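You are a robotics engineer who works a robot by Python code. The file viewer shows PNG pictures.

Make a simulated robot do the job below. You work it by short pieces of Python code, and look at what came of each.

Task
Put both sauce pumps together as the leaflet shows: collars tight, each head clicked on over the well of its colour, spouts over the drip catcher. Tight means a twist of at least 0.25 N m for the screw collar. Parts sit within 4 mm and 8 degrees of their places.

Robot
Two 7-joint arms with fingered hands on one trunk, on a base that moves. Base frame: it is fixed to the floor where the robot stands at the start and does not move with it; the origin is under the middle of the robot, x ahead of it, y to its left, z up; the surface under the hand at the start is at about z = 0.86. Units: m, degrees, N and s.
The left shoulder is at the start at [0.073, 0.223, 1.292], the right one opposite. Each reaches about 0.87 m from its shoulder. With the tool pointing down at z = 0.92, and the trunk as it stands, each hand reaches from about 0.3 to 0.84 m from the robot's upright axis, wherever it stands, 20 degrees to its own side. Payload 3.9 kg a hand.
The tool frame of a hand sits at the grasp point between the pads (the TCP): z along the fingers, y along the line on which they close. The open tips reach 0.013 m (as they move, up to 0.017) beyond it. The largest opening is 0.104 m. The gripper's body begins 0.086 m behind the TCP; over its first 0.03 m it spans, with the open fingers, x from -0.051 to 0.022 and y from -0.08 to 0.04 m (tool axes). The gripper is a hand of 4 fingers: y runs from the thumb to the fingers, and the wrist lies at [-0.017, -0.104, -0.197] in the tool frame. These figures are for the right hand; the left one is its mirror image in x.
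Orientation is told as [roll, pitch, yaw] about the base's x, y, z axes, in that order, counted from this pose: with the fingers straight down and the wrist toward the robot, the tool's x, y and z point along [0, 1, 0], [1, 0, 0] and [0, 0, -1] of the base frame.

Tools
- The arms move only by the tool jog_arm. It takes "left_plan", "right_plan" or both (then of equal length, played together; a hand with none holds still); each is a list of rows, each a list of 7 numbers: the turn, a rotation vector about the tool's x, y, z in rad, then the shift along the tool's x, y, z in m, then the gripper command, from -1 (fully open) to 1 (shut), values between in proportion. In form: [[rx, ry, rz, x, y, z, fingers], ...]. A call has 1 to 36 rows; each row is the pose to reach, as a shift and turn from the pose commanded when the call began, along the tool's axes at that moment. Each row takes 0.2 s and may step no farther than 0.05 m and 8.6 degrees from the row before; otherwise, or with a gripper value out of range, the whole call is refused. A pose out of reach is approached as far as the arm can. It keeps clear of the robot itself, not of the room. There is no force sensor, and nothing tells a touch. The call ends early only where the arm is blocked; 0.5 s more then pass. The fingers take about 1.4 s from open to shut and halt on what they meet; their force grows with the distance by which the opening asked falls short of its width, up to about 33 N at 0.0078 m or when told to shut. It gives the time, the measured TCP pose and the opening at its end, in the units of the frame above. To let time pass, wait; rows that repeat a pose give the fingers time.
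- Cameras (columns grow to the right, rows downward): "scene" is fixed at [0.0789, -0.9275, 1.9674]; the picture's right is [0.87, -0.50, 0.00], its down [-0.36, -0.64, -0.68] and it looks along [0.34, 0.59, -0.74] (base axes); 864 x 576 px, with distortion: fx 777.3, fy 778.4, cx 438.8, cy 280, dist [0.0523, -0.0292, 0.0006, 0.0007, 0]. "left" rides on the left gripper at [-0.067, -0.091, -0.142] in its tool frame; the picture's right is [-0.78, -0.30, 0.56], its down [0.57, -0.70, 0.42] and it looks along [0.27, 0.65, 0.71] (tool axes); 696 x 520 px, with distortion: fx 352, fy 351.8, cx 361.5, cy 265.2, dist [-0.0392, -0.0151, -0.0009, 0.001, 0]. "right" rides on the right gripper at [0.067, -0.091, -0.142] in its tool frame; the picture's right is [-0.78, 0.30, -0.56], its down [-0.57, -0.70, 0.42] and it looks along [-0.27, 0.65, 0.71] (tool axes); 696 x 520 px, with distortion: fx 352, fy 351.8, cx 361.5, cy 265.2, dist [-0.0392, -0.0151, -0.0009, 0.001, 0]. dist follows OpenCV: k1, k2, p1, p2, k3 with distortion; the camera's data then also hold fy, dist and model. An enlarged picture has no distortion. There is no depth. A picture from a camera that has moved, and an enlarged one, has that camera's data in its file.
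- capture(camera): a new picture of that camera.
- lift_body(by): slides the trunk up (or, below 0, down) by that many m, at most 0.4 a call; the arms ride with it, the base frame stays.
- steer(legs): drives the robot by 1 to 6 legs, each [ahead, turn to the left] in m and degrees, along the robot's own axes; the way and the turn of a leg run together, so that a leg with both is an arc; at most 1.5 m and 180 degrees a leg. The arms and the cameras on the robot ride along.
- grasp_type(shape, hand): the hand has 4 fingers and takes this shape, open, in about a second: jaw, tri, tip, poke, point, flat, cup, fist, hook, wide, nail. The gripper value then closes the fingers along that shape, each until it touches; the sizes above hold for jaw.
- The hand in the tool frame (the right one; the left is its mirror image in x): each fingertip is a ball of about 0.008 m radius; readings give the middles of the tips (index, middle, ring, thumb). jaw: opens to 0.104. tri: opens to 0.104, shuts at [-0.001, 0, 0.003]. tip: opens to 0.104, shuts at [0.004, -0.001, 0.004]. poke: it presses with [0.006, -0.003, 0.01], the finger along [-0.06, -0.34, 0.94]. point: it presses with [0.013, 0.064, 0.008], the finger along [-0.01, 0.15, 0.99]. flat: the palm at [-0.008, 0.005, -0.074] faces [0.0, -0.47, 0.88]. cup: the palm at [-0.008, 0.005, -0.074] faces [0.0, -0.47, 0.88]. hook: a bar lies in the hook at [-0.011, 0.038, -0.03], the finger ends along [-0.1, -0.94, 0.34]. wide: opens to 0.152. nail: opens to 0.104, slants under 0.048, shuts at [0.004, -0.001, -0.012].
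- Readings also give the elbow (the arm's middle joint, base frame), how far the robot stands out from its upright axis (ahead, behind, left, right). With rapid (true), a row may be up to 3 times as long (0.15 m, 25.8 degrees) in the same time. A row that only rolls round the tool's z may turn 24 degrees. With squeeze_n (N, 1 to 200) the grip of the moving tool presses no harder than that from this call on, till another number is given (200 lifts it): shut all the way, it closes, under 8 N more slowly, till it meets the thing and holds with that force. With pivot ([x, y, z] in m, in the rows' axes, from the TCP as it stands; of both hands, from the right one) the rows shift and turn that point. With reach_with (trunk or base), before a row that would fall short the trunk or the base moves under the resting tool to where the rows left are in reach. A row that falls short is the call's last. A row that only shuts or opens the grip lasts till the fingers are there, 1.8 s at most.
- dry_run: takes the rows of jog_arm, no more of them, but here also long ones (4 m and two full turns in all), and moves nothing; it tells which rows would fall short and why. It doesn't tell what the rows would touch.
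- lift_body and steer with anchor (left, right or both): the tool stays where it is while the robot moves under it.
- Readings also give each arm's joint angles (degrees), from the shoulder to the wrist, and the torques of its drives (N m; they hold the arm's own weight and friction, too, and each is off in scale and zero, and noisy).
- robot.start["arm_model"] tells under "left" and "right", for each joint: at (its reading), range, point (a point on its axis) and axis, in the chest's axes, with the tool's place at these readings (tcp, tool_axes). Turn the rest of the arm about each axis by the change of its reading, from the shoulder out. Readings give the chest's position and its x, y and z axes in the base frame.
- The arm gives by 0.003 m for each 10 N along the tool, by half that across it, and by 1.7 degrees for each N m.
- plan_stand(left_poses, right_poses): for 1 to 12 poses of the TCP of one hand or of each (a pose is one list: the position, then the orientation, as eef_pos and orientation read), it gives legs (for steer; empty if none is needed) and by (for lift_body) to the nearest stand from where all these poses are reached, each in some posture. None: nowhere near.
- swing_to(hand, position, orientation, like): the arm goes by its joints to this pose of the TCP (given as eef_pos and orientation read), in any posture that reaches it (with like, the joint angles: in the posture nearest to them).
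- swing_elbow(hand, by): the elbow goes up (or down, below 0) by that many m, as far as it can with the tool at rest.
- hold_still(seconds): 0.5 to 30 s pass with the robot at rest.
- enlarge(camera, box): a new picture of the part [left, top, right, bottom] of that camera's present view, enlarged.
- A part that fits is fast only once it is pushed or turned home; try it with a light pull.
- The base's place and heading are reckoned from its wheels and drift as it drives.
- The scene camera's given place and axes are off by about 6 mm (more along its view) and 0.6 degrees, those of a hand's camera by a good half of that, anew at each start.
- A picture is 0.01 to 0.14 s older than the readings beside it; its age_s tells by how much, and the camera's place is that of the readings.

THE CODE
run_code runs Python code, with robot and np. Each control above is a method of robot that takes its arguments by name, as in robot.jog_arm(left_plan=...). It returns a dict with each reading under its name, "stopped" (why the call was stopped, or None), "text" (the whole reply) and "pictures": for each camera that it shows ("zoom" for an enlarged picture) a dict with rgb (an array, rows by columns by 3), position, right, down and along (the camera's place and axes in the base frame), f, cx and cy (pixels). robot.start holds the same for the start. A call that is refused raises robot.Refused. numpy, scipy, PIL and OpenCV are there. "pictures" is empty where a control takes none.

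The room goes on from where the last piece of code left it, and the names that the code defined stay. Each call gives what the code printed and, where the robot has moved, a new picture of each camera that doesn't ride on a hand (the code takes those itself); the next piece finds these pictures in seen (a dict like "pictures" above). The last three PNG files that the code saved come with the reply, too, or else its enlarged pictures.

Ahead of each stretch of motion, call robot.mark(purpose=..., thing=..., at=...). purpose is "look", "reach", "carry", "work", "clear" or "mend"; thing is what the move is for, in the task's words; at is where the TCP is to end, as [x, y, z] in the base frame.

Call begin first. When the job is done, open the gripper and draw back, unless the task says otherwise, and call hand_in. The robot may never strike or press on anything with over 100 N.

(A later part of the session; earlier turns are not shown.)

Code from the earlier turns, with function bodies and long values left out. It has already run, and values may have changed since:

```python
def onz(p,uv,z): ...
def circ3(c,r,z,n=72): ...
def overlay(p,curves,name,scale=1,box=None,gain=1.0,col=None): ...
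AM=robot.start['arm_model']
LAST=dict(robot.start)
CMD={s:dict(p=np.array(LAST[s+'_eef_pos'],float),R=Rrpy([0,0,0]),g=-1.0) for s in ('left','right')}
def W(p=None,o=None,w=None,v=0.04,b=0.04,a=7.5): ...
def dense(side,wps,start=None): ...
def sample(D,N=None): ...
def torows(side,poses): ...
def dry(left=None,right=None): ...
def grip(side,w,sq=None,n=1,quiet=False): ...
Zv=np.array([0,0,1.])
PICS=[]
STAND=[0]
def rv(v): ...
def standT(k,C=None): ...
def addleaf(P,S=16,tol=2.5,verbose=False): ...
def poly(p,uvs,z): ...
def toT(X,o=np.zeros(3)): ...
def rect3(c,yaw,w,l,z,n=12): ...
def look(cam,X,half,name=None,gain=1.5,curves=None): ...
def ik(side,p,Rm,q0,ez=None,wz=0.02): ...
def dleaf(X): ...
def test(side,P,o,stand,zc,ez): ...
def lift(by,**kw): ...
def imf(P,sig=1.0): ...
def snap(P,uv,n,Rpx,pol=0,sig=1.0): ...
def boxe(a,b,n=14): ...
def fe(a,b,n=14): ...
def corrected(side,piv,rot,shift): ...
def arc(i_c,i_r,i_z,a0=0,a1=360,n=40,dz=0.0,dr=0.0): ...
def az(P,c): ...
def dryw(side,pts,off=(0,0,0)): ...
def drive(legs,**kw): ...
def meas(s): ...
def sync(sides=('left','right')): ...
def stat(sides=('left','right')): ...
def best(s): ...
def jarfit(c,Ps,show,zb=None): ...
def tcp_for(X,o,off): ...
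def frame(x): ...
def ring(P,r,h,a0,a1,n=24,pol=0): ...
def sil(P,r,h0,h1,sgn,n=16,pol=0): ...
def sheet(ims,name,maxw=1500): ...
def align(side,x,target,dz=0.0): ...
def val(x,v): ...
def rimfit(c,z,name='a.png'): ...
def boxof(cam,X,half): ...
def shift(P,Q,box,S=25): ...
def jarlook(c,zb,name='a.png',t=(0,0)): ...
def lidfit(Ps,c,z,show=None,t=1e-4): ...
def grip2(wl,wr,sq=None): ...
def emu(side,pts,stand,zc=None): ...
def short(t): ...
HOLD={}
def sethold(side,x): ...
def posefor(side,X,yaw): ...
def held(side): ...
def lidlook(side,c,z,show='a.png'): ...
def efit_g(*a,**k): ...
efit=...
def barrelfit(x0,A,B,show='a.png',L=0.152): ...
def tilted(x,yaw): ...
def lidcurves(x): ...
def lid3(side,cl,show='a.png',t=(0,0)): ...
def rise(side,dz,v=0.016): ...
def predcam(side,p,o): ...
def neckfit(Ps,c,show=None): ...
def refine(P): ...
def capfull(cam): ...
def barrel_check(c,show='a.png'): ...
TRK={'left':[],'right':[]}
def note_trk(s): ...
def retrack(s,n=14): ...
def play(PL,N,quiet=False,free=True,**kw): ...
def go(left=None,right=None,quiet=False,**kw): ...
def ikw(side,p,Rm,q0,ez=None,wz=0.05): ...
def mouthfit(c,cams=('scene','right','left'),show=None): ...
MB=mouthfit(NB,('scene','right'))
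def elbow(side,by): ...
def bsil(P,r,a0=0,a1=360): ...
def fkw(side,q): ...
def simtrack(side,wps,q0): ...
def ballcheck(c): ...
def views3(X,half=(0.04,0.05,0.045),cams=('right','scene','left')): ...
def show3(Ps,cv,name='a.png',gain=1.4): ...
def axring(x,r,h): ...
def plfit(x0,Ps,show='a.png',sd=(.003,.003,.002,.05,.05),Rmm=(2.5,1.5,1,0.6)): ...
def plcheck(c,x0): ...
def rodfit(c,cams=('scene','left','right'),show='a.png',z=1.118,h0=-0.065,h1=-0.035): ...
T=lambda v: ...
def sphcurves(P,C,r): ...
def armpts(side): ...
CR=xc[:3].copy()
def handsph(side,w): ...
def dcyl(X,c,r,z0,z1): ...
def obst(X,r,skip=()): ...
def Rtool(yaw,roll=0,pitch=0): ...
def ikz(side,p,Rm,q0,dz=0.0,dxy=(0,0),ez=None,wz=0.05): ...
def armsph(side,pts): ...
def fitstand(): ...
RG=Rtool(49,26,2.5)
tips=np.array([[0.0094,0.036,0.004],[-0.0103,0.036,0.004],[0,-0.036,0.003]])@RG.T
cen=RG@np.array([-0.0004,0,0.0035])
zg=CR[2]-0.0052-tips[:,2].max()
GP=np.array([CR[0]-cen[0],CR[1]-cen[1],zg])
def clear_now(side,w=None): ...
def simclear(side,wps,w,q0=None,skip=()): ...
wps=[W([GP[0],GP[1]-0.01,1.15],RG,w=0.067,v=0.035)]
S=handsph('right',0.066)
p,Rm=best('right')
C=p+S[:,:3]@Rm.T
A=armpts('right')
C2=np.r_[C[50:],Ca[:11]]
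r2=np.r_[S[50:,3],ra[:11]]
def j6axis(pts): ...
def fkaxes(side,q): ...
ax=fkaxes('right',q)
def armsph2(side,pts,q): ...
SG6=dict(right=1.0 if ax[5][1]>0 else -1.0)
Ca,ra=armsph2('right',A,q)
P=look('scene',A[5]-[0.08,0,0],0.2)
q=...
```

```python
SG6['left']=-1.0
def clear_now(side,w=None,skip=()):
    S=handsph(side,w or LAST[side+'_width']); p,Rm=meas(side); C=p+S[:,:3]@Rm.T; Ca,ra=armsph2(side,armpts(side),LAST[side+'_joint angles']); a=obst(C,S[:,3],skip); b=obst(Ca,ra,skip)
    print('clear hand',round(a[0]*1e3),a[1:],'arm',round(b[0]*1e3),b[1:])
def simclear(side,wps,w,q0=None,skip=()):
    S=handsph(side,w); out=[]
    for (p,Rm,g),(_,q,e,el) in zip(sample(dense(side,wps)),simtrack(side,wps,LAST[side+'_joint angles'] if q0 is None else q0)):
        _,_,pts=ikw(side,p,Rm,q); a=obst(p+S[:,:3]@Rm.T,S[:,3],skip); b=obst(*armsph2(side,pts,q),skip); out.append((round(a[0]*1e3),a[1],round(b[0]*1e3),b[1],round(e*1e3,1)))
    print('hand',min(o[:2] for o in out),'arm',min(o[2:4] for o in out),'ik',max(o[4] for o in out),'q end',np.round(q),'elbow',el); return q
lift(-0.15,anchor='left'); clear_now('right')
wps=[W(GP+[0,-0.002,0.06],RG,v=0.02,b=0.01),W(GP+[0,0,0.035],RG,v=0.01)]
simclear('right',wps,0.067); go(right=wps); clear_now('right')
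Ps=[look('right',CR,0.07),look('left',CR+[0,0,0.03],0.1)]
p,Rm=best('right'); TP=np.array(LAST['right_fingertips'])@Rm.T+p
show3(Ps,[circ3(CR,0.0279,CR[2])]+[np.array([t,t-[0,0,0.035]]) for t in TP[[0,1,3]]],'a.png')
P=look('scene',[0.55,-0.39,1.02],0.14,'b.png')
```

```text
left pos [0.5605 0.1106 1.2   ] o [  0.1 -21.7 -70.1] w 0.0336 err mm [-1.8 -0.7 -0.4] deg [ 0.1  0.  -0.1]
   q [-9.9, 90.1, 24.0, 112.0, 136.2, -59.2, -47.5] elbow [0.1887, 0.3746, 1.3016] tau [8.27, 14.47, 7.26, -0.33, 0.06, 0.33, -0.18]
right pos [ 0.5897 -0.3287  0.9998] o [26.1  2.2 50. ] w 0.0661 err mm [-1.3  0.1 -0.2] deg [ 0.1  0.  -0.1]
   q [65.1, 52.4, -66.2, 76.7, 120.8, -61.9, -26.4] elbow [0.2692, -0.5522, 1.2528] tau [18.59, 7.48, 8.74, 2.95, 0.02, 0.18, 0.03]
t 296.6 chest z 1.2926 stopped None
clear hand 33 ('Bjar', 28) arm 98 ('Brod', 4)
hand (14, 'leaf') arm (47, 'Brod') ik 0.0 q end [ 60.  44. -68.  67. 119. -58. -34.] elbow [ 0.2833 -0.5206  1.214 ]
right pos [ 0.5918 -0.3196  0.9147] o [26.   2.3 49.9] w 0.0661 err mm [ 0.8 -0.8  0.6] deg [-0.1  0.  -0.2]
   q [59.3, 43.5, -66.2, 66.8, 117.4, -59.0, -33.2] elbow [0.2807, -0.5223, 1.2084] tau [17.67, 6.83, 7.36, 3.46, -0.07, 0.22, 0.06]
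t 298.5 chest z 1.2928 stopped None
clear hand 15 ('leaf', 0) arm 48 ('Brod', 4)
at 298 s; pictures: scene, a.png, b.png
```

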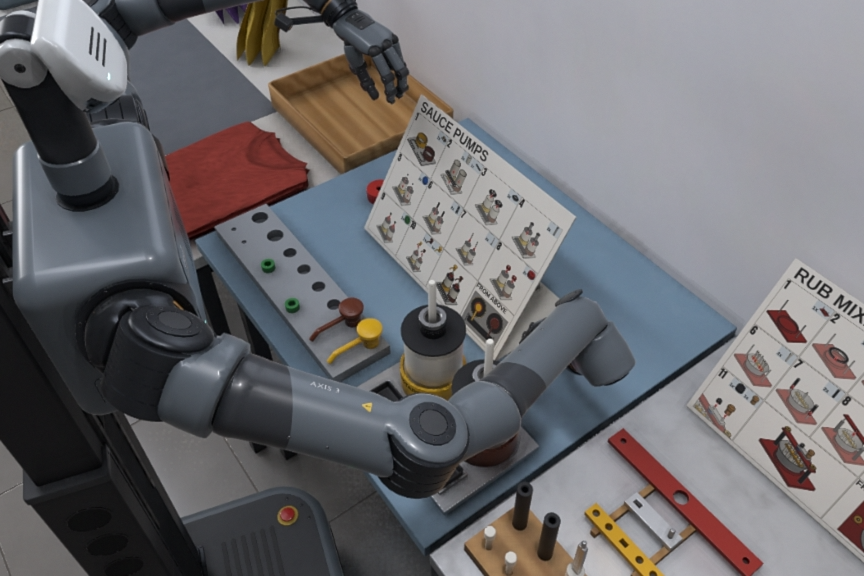

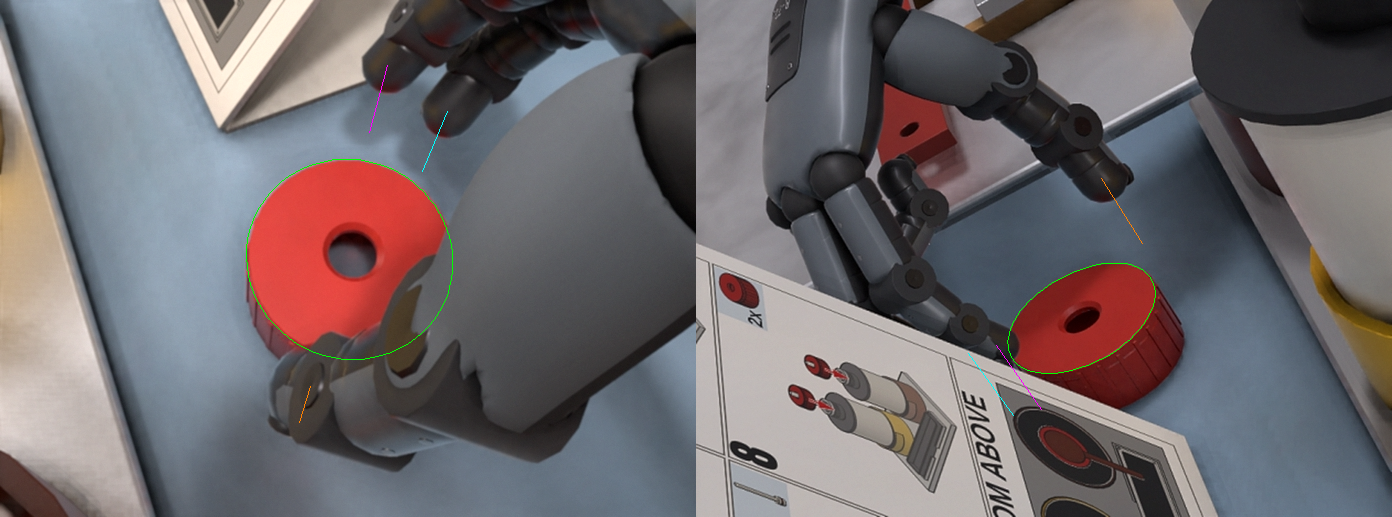

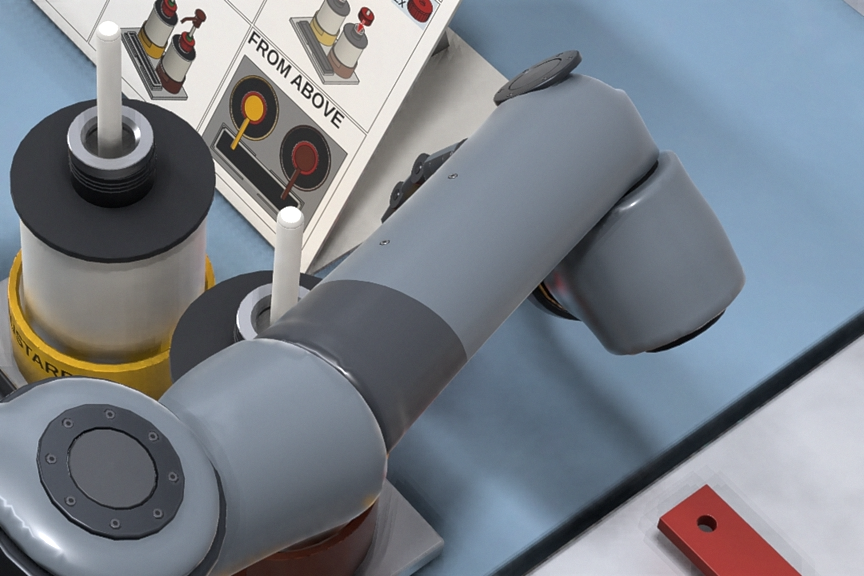

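```python
S=handsph('right',0.066); p,Rm=best('right'); C=p+S[:,:3]@Rm.T
P=look('left',C[56],0.09); overlay(P,sphcurves(P,C[51:],S[51:,3])+[circ3(MB,0.0518,1.0076)],'a.png',gain=1.8,col=[(0,255,0)])
print(C[56],C[57],P['position']); Cf=C-[0,0,0.0356]; print([(i,round(float(d*1e3))) for i,d in enumerate(dcyl(Cf,MB,0.052,0.86,1.008)-S[:,3]) if d<0.025])
```

```text
[ 0.5393 -0.3878  1.075 ] [ 0.5341 -0.3959  1.087 ] [0.4559 0.2181 1.2968]
[(56, 14), (57, 24)]
at 298 s; pictures: a.png
```

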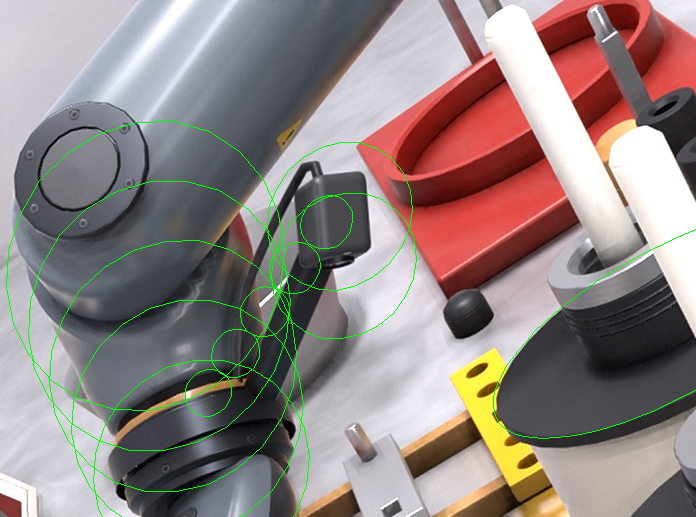

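```python
go(right=[W(GP+[-0.0003,0.0003,0],RG,v=0.008)]); clear_now('right')
p,Rm=best('right'); print('collar centre in tool',Rm.T@(CR-[0,0,0.008]-p)*1e3,'tips z',((np.array(LAST['right_fingertips'])@Rm.T+p)[:,2]-0.86)*1e3)
grip('right',0.0,12)
Ps=[look('right',CR,0.05),look('left',CR+[0,0,0.01],0.06)]
show3(Ps,[circ3(CR,0.0279,CR[2])],'a.png')
```

```text
right pos [ 0.5922 -0.319   0.8793] o [26.   2.1 50. ] w 0.0664 err mm [ 1.5 -0.5  0.2] deg [ 0.1 -0.1 -0.1]
   q [58.1, 39.2, -67.3, 60.3, 118.1, -58.0, -37.8] elbow [0.2825, -0.5051, 1.1968] tau [17.48, 6.85, 6.42, 3.36, -0.13, 0.21, 0.04]
t 300.3 chest z 1.293 stopped None
clear hand 14 ('Bjar', 56) arm 38 ('Brod', 5)
collar centre in tool [0.1807 0.1479 4.8852] tips z [18.6608  9.4065 55.7102 18.3885]
right pos [ 0.5923 -0.3192  0.8791] o [25.9  2.1 49.9] w 0.0473 err mm [ 1.6 -0.7  0. ] deg [ 0.  -0.2 -0.2]
   q [58.1, 39.2, -67.3, 60.3, 118.1, -58.0, -37.8] elbow [0.2825, -0.5051, 1.1968] tau [17.93, 6.17, 6.43, 3.39, -0.04, 0.07, 0.03]
t 302.0 chest z 1.293 stopped None
   tips [[0.0097, 0.0313, 0.004], [-0.0117, 0.0308, 0.0041], [-0.0296, -0.0073, -0.0598], [0.0006, -0.0334, 0.0033]]
at 302 s; pictures: scene, a.png
```

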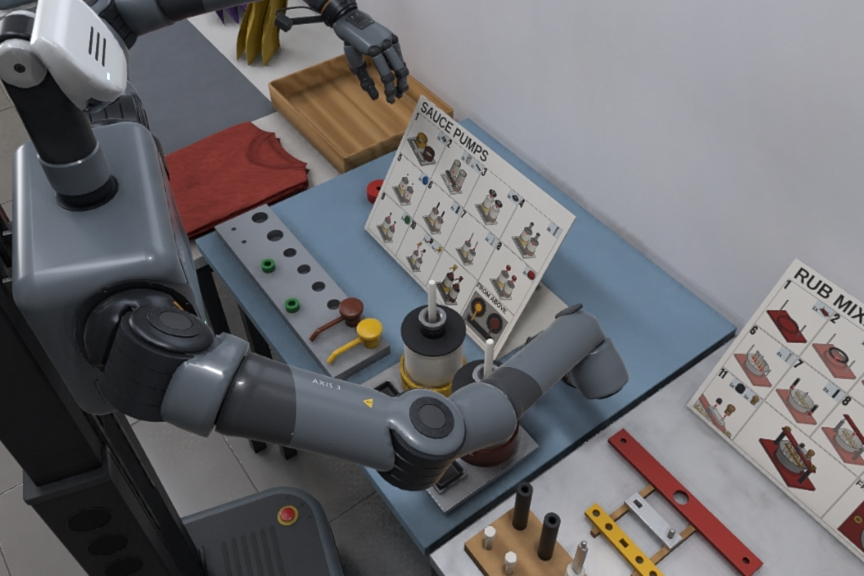

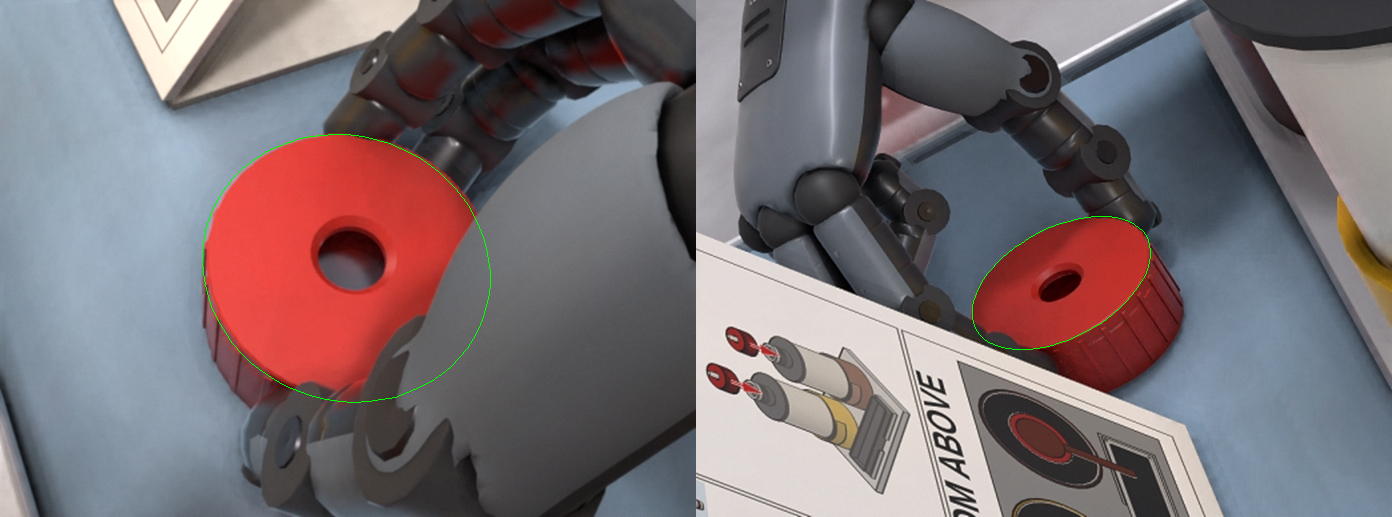

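```python
sethold('right',np.r_[CR,0,0]); MB=np.array([0.4696,-0.3797])
def colpose(side,top,yaw,roll=26,pitch=2.5):
    off,ax=HOLD[side]; R0_=Rtool(yaw,roll if side=='right' else -roll,pitch); a=R0_@ax; rot=np.cross(a,Zv); rot=rot/(np.linalg.norm(rot)+1e-12)*np.arccos(np.clip(a[2],-1,1))
    Rm=rv(rot)@R0_; return np.asarray(top,float)-Rm@off,Rm
pts=[(CMD['right']['p']+[0,0,0.2],CMD['right']['R']),colpose('right',[*MB,1.16],100),colpose('right',[*MB,1.05],100)]+[colpose('right',[*MB,1.05],y) for y in range(80,-101,-20)]
r=robot.dry_run(right_plan=torows('right',[(p,Rm,1.0) for p,Rm in pts])); print(r['text'][:800])
q=np.array(LAST['right_joint angles']); S=handsph('right',0.066)
for (p,Rm),y in zip(pts,[49,100,100]+list(range(80,-101,-20))):
    q,e,P_=ikw('right',p,Rm,q); print(y,round(e*1e3,1),np.round(q),np.round(P_[3],2),obst(p+S[:,:3]@Rm.T,S[:,3],skip=('B',))[:2],obst(*armsph2('right',P_,q))[:2])
```

```text
in hand [ 3.9992  0.0917 -2.5378] [ 0.4382 -0.0365 -0.8981]
right hand would fall short: row 13 (row 13: joint 6, 7 at its end (1 is at the shoulder); short by 0.001 m and 6.0 degrees; another posture of the arm reaches the last pose; with reach_with the robot looks for a place from which the rows are in reach)
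right fingertips at the last pose, as now bent (base frame): [[0.471, -0.414, 1.046], [0.453, -0.411, 1.037], [0.414, -0.368, 1.088], [0.472, -0.348, 1.045]]
49 0.0 [ 70.  56. -63.  82. 122. -66. -19.] [ 0.27 -0.56  1.29] (np.float64(0.05603316849042182), 'leaf') (np.float64(0.14929577303222463), 'Brod')
100 0.0 [  74.   61.  -57.   87.  133. -105.  -52.] [ 0.26 -0.57  1.32] (np.float64(0.08179064725102246), 'Yrod') (np.float64(0.19855087001381877), 'Brod')
100 0.0 [ 66.  57. -62.  85. 125. -97. -59.] [ 0.26 -0.56  1.27] (np.float64(0.042393784988797666), 'Yjar') (np.float64(0.12050047128279047), 'Brod')
80 0.0 [ 62.  66. -61.  92. 128. -84. -47.] [ 0.22 -0.59  1.28] (np.float64(0.047523324844303605), 'Yjar') (np.float64(0.12098843523201562), 'Brod')
60 0.0 [ 58.  75. -61. 102. 128. -68. -33.] [ 0.18 -0.61  1.29] (np.float64(0.05104021097481988), 'Yjar') (np.float64(0.12140735417362654), 'Brod')
40 0.0 [ 56.  85. -62. 113. 125. -50. -16.] [ 0.14 -0.63  1.32] (np.float64(0.05941071666568253), 'Yjar') (np.float64(0.12169170754513345), 'Brod')
20 0.0 [ 54.  93. -66. 126. 109. -33.  12.] [ 0.11 -0.63  1.34] (np.float64(0.07111174185605543), 'Yjar') (np.float64(0.12098087979930566), 'Brod')
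0 0.0 [ 42.  98. -62. 136.  67. -26.  61.] [ 0.08 -0.63  1.34] (np.float64(0.08417202573841157), 'Yjar') (np.float64(0.12048936638276515), 'Brod')
-20 0.0 [ 31.  97. -56. 140.  34. -37. 102.] [ 0.07 -0.63  1.32] (np.float64(0.07233995262013108), 'Yjar') (np.float64(0.11861350607992623), 'Brod')
-40 0.0 [ 24.  88. -50. 144.  24. -61. 121.] [ 0.08 -0.64  1.28] (np.float64(0.060291851208873974), 'Yjar') (np.float64(0.11774844239390468), 'Brod')
-60 0.0 [ 27.  74. -53. 144.  19. -87. 134.] [ 0.11 -0.62  1.22] (np.float64(0.05126486837707299), 'Yjar') (np.float64(0.11722642002835347), 'Brod')
-80 0.0 [  32.   60.  -56.  140.   18. -110.  148.] [ 0.16 -0.59  1.17] (np.float64(0.04692782078726036), 'Yjar') (np.float64(0.10320526042562102), 'Yrod')
-100 17.5 [  49.   62.  -67.  137.   37. -115.  172.] [ 0.2  -0.59  1.22] (np.float64(0.04804087511177064), 'Yjar') (np.float64(0.08008890773521089), 'Yrod')
at 302 s; pictures: scene
```

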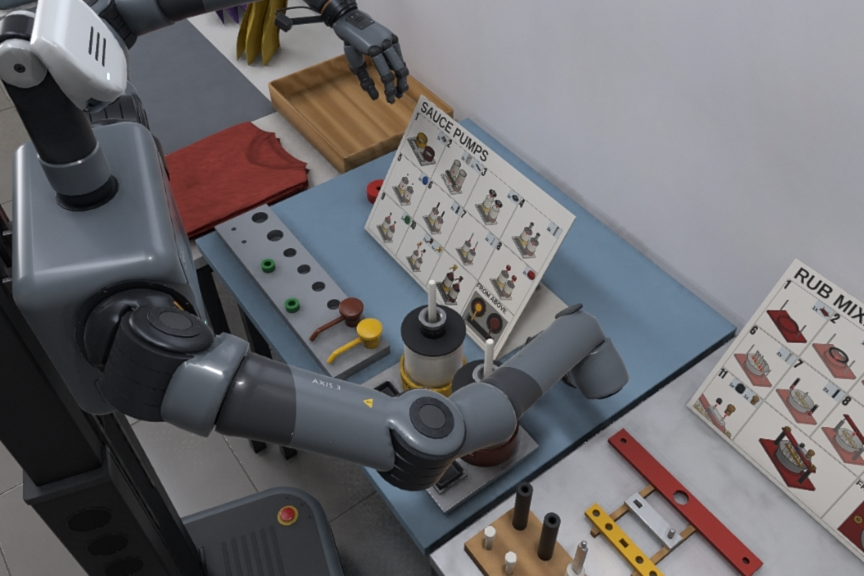

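```python
robot.mark(purpose='carry',thing='screw collar',at=[float(MB[0]),float(MB[1]),1.045])
p0=CMD['right']['p'].copy(); pa,Ra=colpose('right',[0.575,-0.335,1.17],60); pb,Rb=colpose('right',[*MB,1.175],90); pc,Rc_=colpose('right',[*MB,1.152],90)
wps=[W(p0+[0,0,0.04],v=0.012,b=0.01),W(p0+[0.003,-0.008,0.15],v=0.03,b=0.04),W(pa,Ra,v=0.03,b=0.04),W(pb,Rb,v=0.03,b=0.015,a=6),W(pc,Rc_,v=0.007)]
simclear('right',wps,0.05); go(right=wps)
def colfit(x0,Ps,show='a.png',sd=(.003,.003,.003,.04,.04),Rmm=(2.5,1.5,1,0.6),arcs=None):
    E=[]
    for P in Ps:
        for (r,h,a0,a1) in (arcs or {}).get(P['cam'],[(0.0279,0,0,355),(0.0084,0,0,355),(0.0279,-0.0237,-70,70)]): E.append(ring(P,float(r),float(h),a0,a1,n=max(8,int(abs(a1-a0)/7))))
    x=efit(x0,sd,E,Rmm=Rmm,show=show,gain=1.3); print('collar',x,np.degrees(x[3:5])); return x
x0=held('right'); print(x0)
Ps=[look(c,x0[:3]-[0,0,0.02],0.055) for c in ('right','left','scene')]
show3(Ps,[axring(x0,0.0279,0),axring(x0,0.0279,-0.0237),axring(x0,0.0084,0),circ3(MB,0.006,1.116)],'a.png')
```

```text
hand (19, 'Bjar') arm (40, 'Brod') ik 0.0 q end [ 71.  65. -57.  90. 134. -98. -46.] elbow [ 0.2398 -0.5806  1.3151]
right pos [ 0.473  -0.3808  1.1481] o [26.4  2.2 91. ] w 0.0471 err mm [ 0.9 -0.9  0.1] deg [-0.1  0.4 -0.1]
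   q [70.4, 64.4, -55.8, 89.5, 132.8, -98.3, -45.5] elbow [0.2386, -0.5807, 1.3151] tau [16.26, 6.32, 8.4, 1.31, 0.13, -0.03, 0.02]
t 306.6 chest z 1.2956 stopped None
[ 0.4706 -0.381   1.1522  0.0078  0.0009]
at 307 s; pictures: scene, a.png
```

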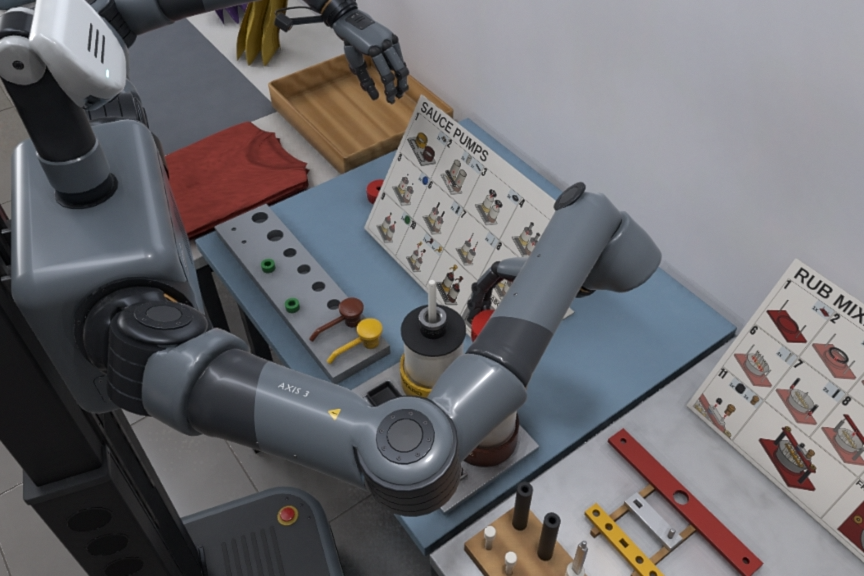

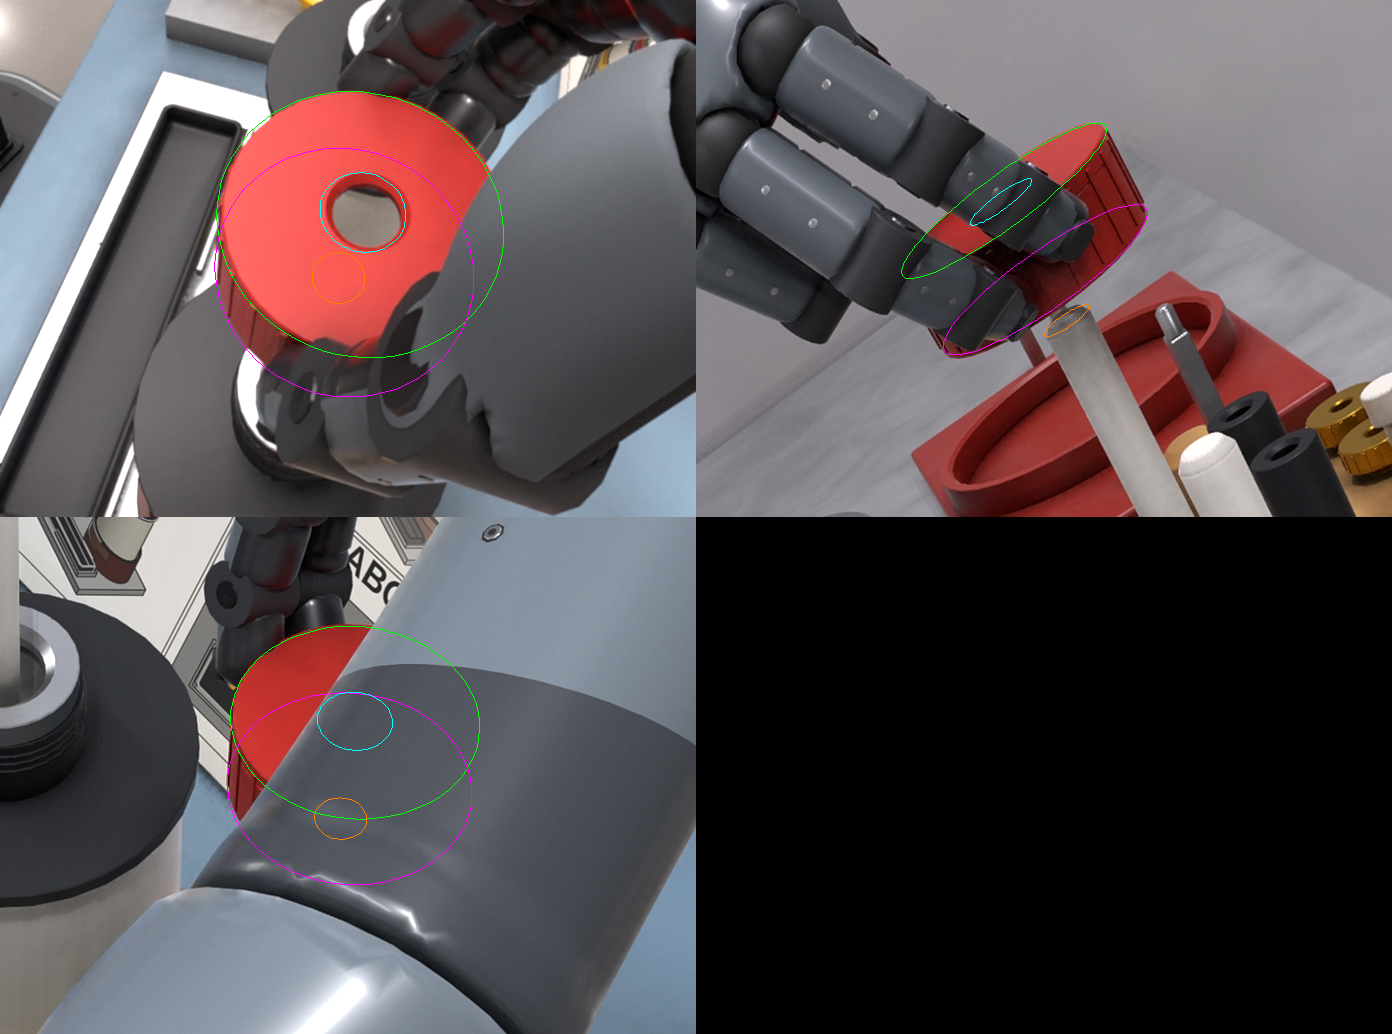

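```python
arcs={'right':[(0.0279,0,-110,0),(0.0279,0,200,250),(0.0084,0,0,355),(0.0279,-0.0237,-90,-50)],'left':[(0.0279,0,60,170),(0.0279,-0.0237,10,80),(0.0279,-0.0237,-85,-55)],'scene':[(0.0279,0,175,310)]}
x=colfit(x0,Ps,arcs=arcs)
Pl=look('left',[*MB,1.10],0.03); Pold=[P for P in PICS if P['cam']=='scene' and abs(P['t']-298.5)<0.1 and P['f']>2000][-1]
E=[sil(Pl,0.006,-0.028,-0.004,1),sil(Pl,0.006,-0.028,-0.004,-1),sil(Pold,0.006,-0.03,-0.005,1),sil(Pold,0.006,-0.03,-0.005,-1),ring(Pl,0.0042,0,100,260),ring(Pold,0.0042,0,130,230)]
xr=efit([*MB,1.118,0,0],[.002,.002,.001,.02,.02],E,Rmm=(2,1.2,0.8),show='b.png',gain=1.1); print('rod',xr,np.degrees(xr[3:5]))
```

```text
edges med|r| mm [(13, 0.13), (8, 0.05), (46, 0.07), (6, 0.12), (12, 0.06), (10, 0.17), (8, 0.04), (17, 0.19)]
collar [ 0.4714 -0.3803  1.1523  0.0277  0.0224] [1.5868 1.2831]
edges med|r| mm [(16, 0.06), (16, 0.05), (13, 0.1), (12, 0.15), (17, 0.16), (24, 0.02)]
rod [ 0.4697 -0.3802  1.1187  0.0022 -0.0012] [ 0.1241 -0.0704]
at 307 s; pictures: a.png, b.png
```

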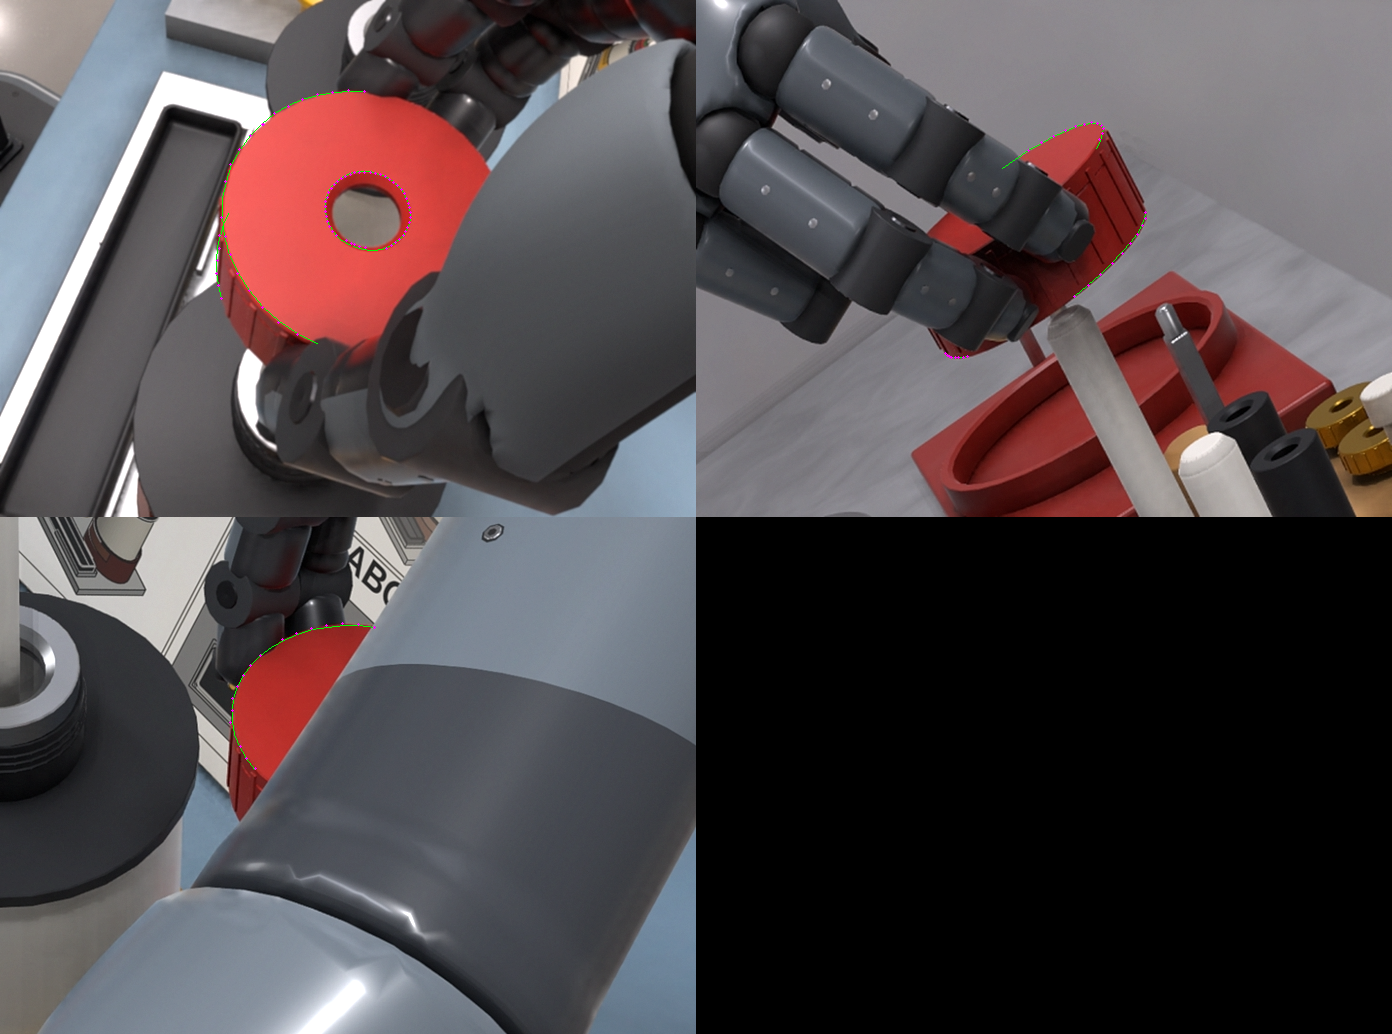

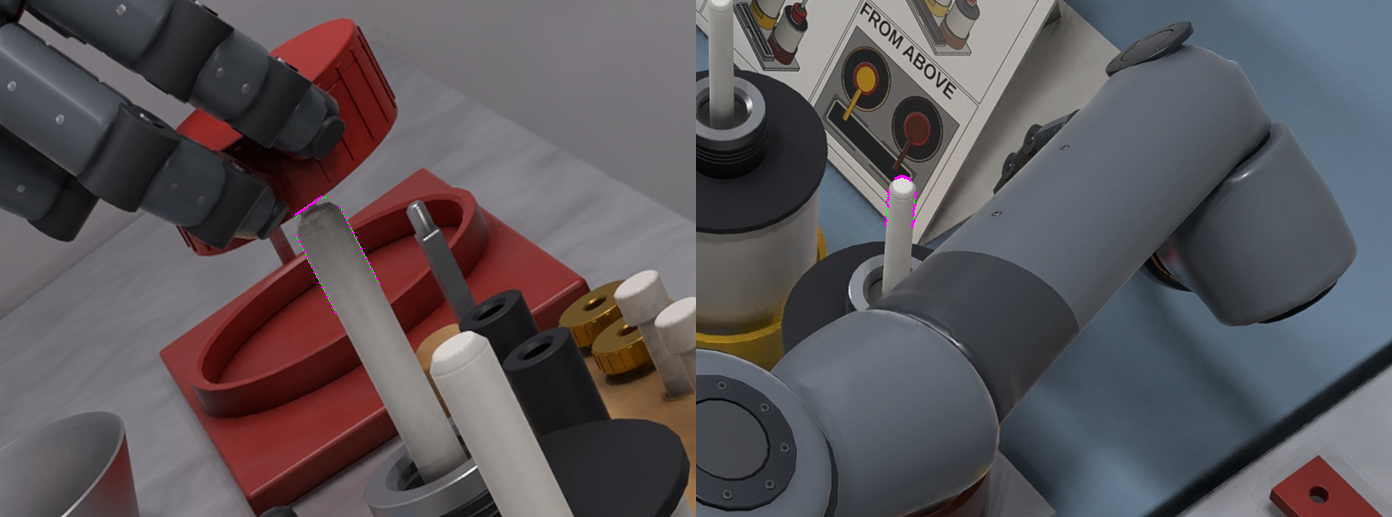

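```python
x[3:5]*=0.85
p,Rm=align('right',x,[MB[0]+0.0003,MB[1]-0.0004],1.1275-x[2])
go(right=[W(p,Rm,v=0.007)])
x0=np.array([*MB,1.1275,0,0])
Ps=[look(c,x0[:3]-[0,0,0.012],0.042) for c in ('right','left','scene')]
x=colfit(x0,Ps,arcs=arcs)
P=look('right',x0[:3],0.018,'b.png',gain=1.2,curves=[axring(x,0.0084,0),axring(xr,0.0042,0)])
```

```text
right pos [ 0.4726 -0.3797  1.1224] o [25.   1.2 91. ] w 0.0477 err mm [ 1.9 -0.  -0.8] deg [-0.2  0.4 -0. ]
   q [67.3, 64.7, -55.8, 90.9, 131.2, -95.2, -48.2] elbow [0.2312, -0.584, 1.3017] tau [16.27, 6.83, 8.71, 1.75, 0.14, -0.01, 0.0]
t 308.0 chest z 1.2956 stopped None
edges med|r| mm [(13, 0.1), (8, 0.08), (45, 0.06), (6, 0.09), (13, 0.11), (7, 0.17), (8, 0.04), (17, 0.15)]
collar [ 0.47   -0.3801  1.1276 -0.0051  0.014 ] [-0.2906  0.8018]
at 308 s; pictures: scene, a.png, b.png
```

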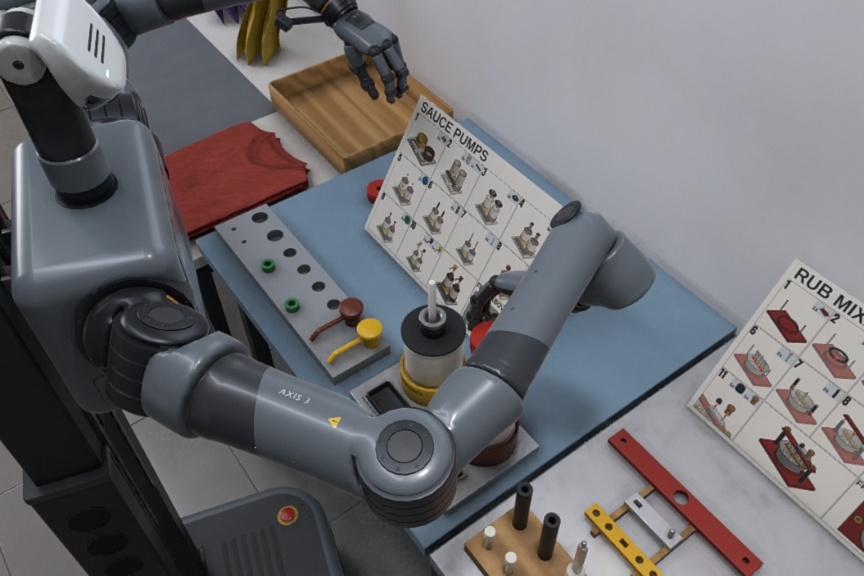

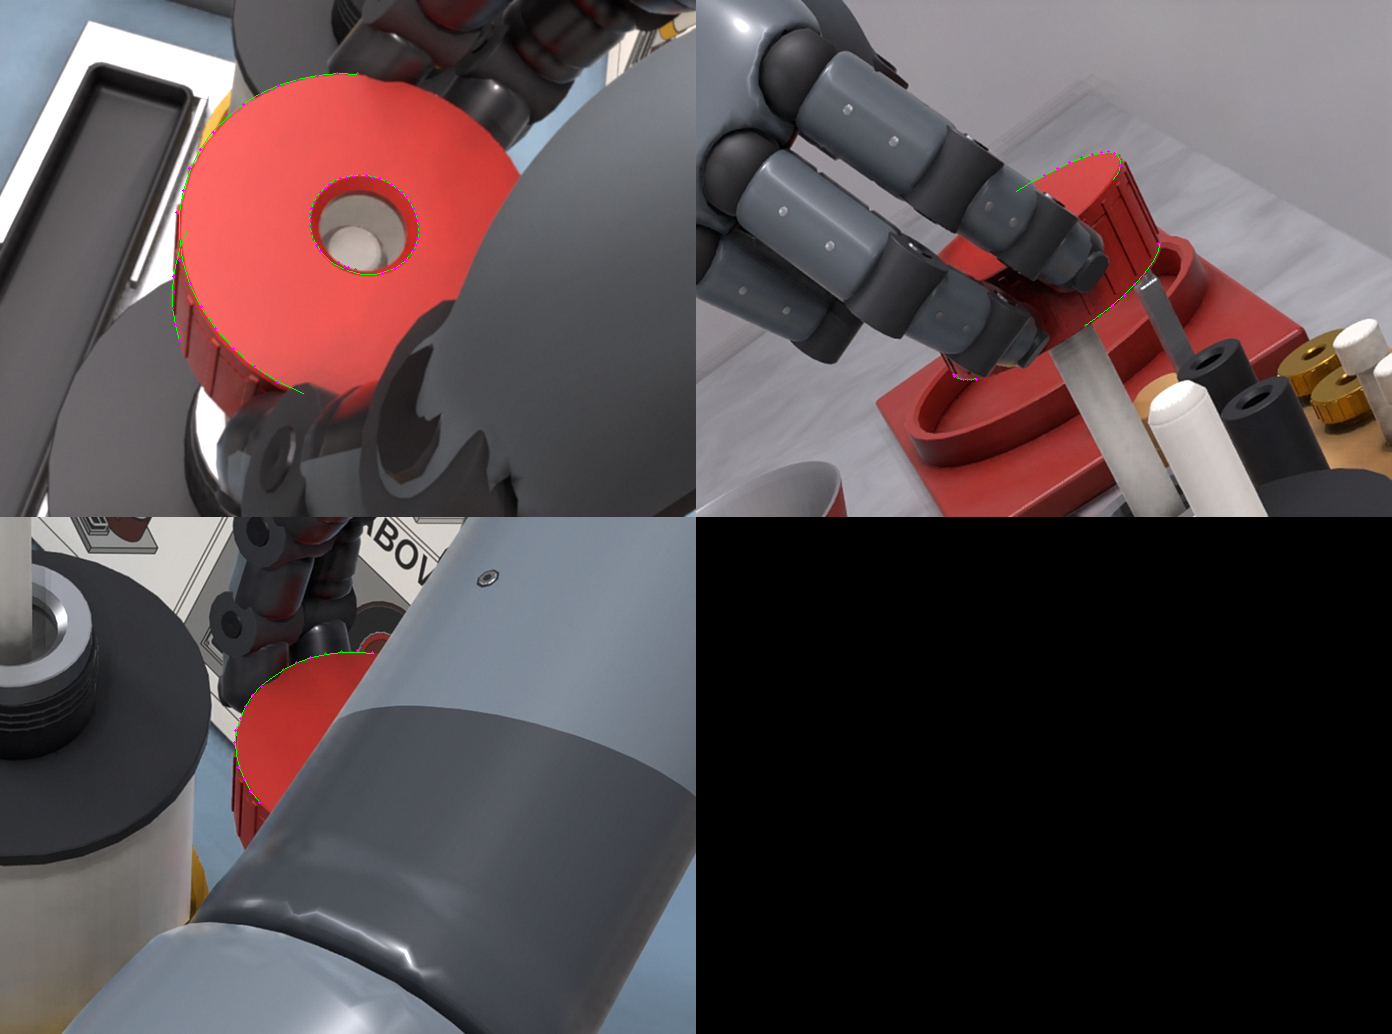

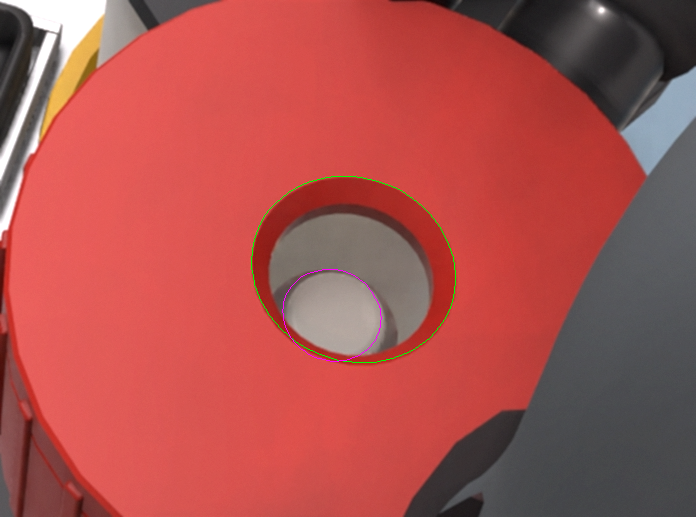

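```python
p0=CMD['right']['p'].copy(); x[3:5]*=0.6; p,Rm=align('right',x,[MB[0]+0.0002,MB[1]-0.0002],0)
go(right=[W(p+[0,0,-0.016],Rm,v=0.004,b=0.002),W(p+[0,0,1.067-x[2]],Rm,v=0.008)])
x0=np.array([*MB,1.067,0,0])
Ps=[look(c,x0[:3]-[0,0,0.012],0.048) for c in ('right','left','scene')]
arcs2={'right':[(0.0279,0,-110,0),(0.0279,0,215,250),(0.0084,0,-90,90),(0.0279,-0.0237,-90,-50)],'left':[(0.0279,0,60,130),(0.0279,-0.0237,20,80)],'scene':[(0.0279,0,200,290)]}
x=colfit(x0,Ps,arcs=arcs2)
```

```text
right pos [ 0.471  -0.3813  1.063 ] o [24.7  0.6 91. ] w 0.0471 err mm [ 0.5 -1.9  0.4] deg [-0.1 -0.1 -0. ]
   q [63.3, 62.9, -59.0, 90.2, 127.9, -90.7, -52.9] elbow [0.2326, -0.5854, 1.2825] tau [16.18, 7.89, 8.66, 2.43, 0.25, -0.07, 0.09]
t 310.7 chest z 1.2953 stopped None
edges med|r| mm [(13, 0.1), (8, 0.11), (25, 0.03), (5, 0.04), (9, 0.13), (4, 0.19), (11, 0.09)]
collar [ 0.4693 -0.3811  1.0665  0.0116 -0.0061] [ 0.6661 -0.351 ]
at 311 s; pictures: scene, a.png
```

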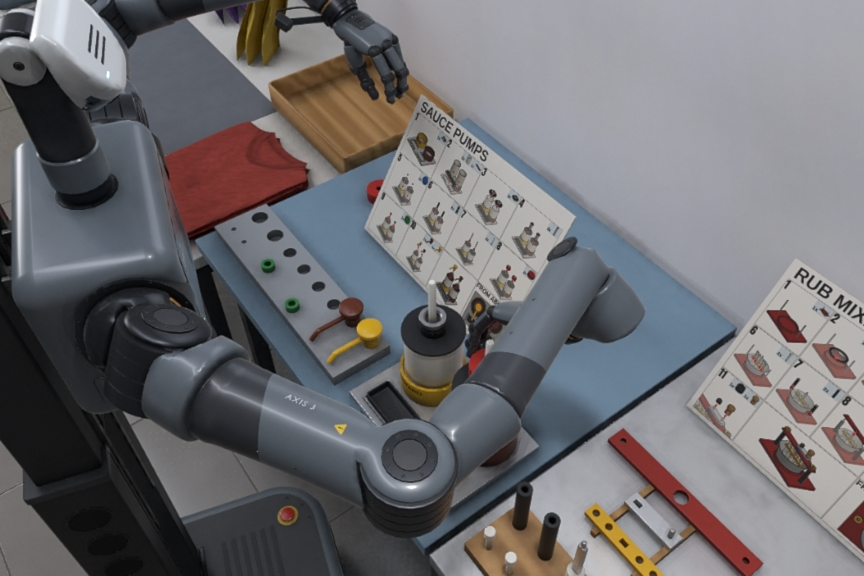

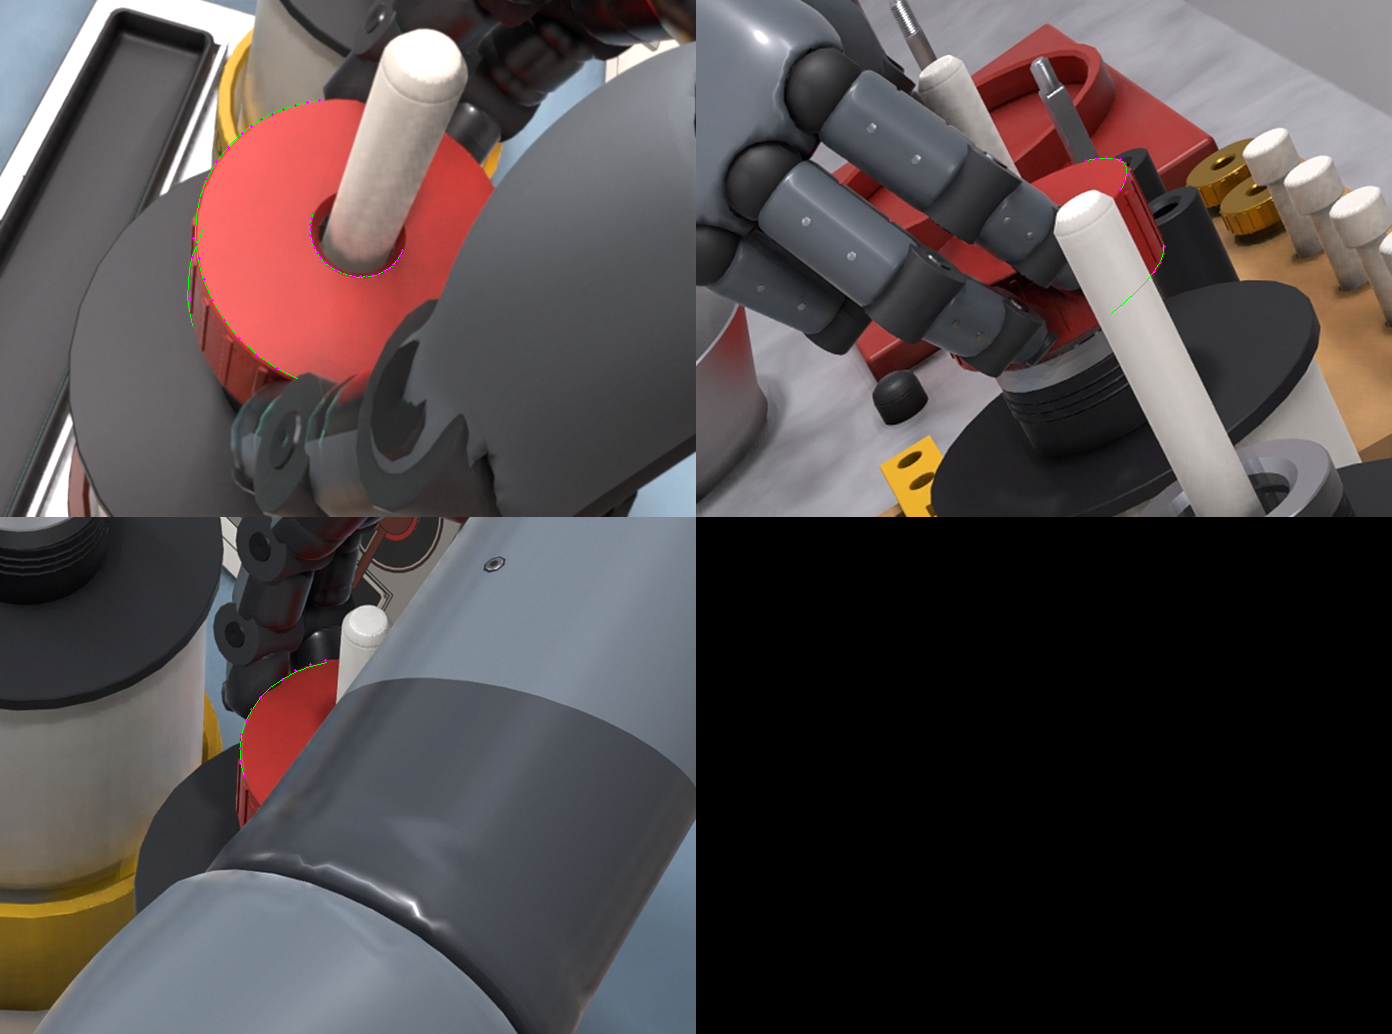

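```python
def wrench(side,tau=None):
    q=LAST[side+'_joint angles']; ax=fkaxes(side,q); A=armpts(side); p,_=meas(side)
    J=np.array([np.r_[np.cross(a,p-c),a] for a,c in zip(ax,A)]); return J
tau0=np.array(LAST['right_joint torques'])
p0=CMD['right']['p'].copy()
go(right=[W(p0+[0.0002,0.001,-0.003],v=0.003,b=0.001),W(p0+[0.0002,0.001,-0.016],v=0.004)])
x0=np.array([*MB,1.0505,0,0])
Ps=[look(c,x0[:3]-[0,0,0.012],0.048) for c in ('right','left','scene')]
x=colfit(x0,Ps,arcs=arcs2); print(wrench('right')[:,[2,5]].T)
```

```text
right pos [ 0.4702 -0.3784  1.0475] o [24.6  0.8 91. ] w 0.0471 err mm [-0.5  0.   0.9] deg [-0.3 -0.2 -0. ]
   q [62.3, 61.7, -59.5, 89.6, 126.5, -89.8, -53.6] elbow [0.2353, -0.5797, 1.2744] tau [14.92, 6.96, 7.93, 2.81, -0.02, 0.18, -0.14]
t 312.2 chest z 1.2955 stopped None
edges med|r| mm [(14, 0.07), (8, 0.15), (25, 0.03), (7, 0.19), (8, 0.09), (4, 0.16), (11, 0.19)]
collar [ 0.4694 -0.3794  1.0523  0.0123  0.0091] [0.7027 0.5233]
[[ 0.4007  0.0887  0.3302  0.0342  0.0907 -0.0296  0.024 ]
 [ 0.2957 -0.846  -0.1092  0.9938 -0.021  -0.6789 -0.734 ]]
at 312 s; pictures: scene, a.png
```

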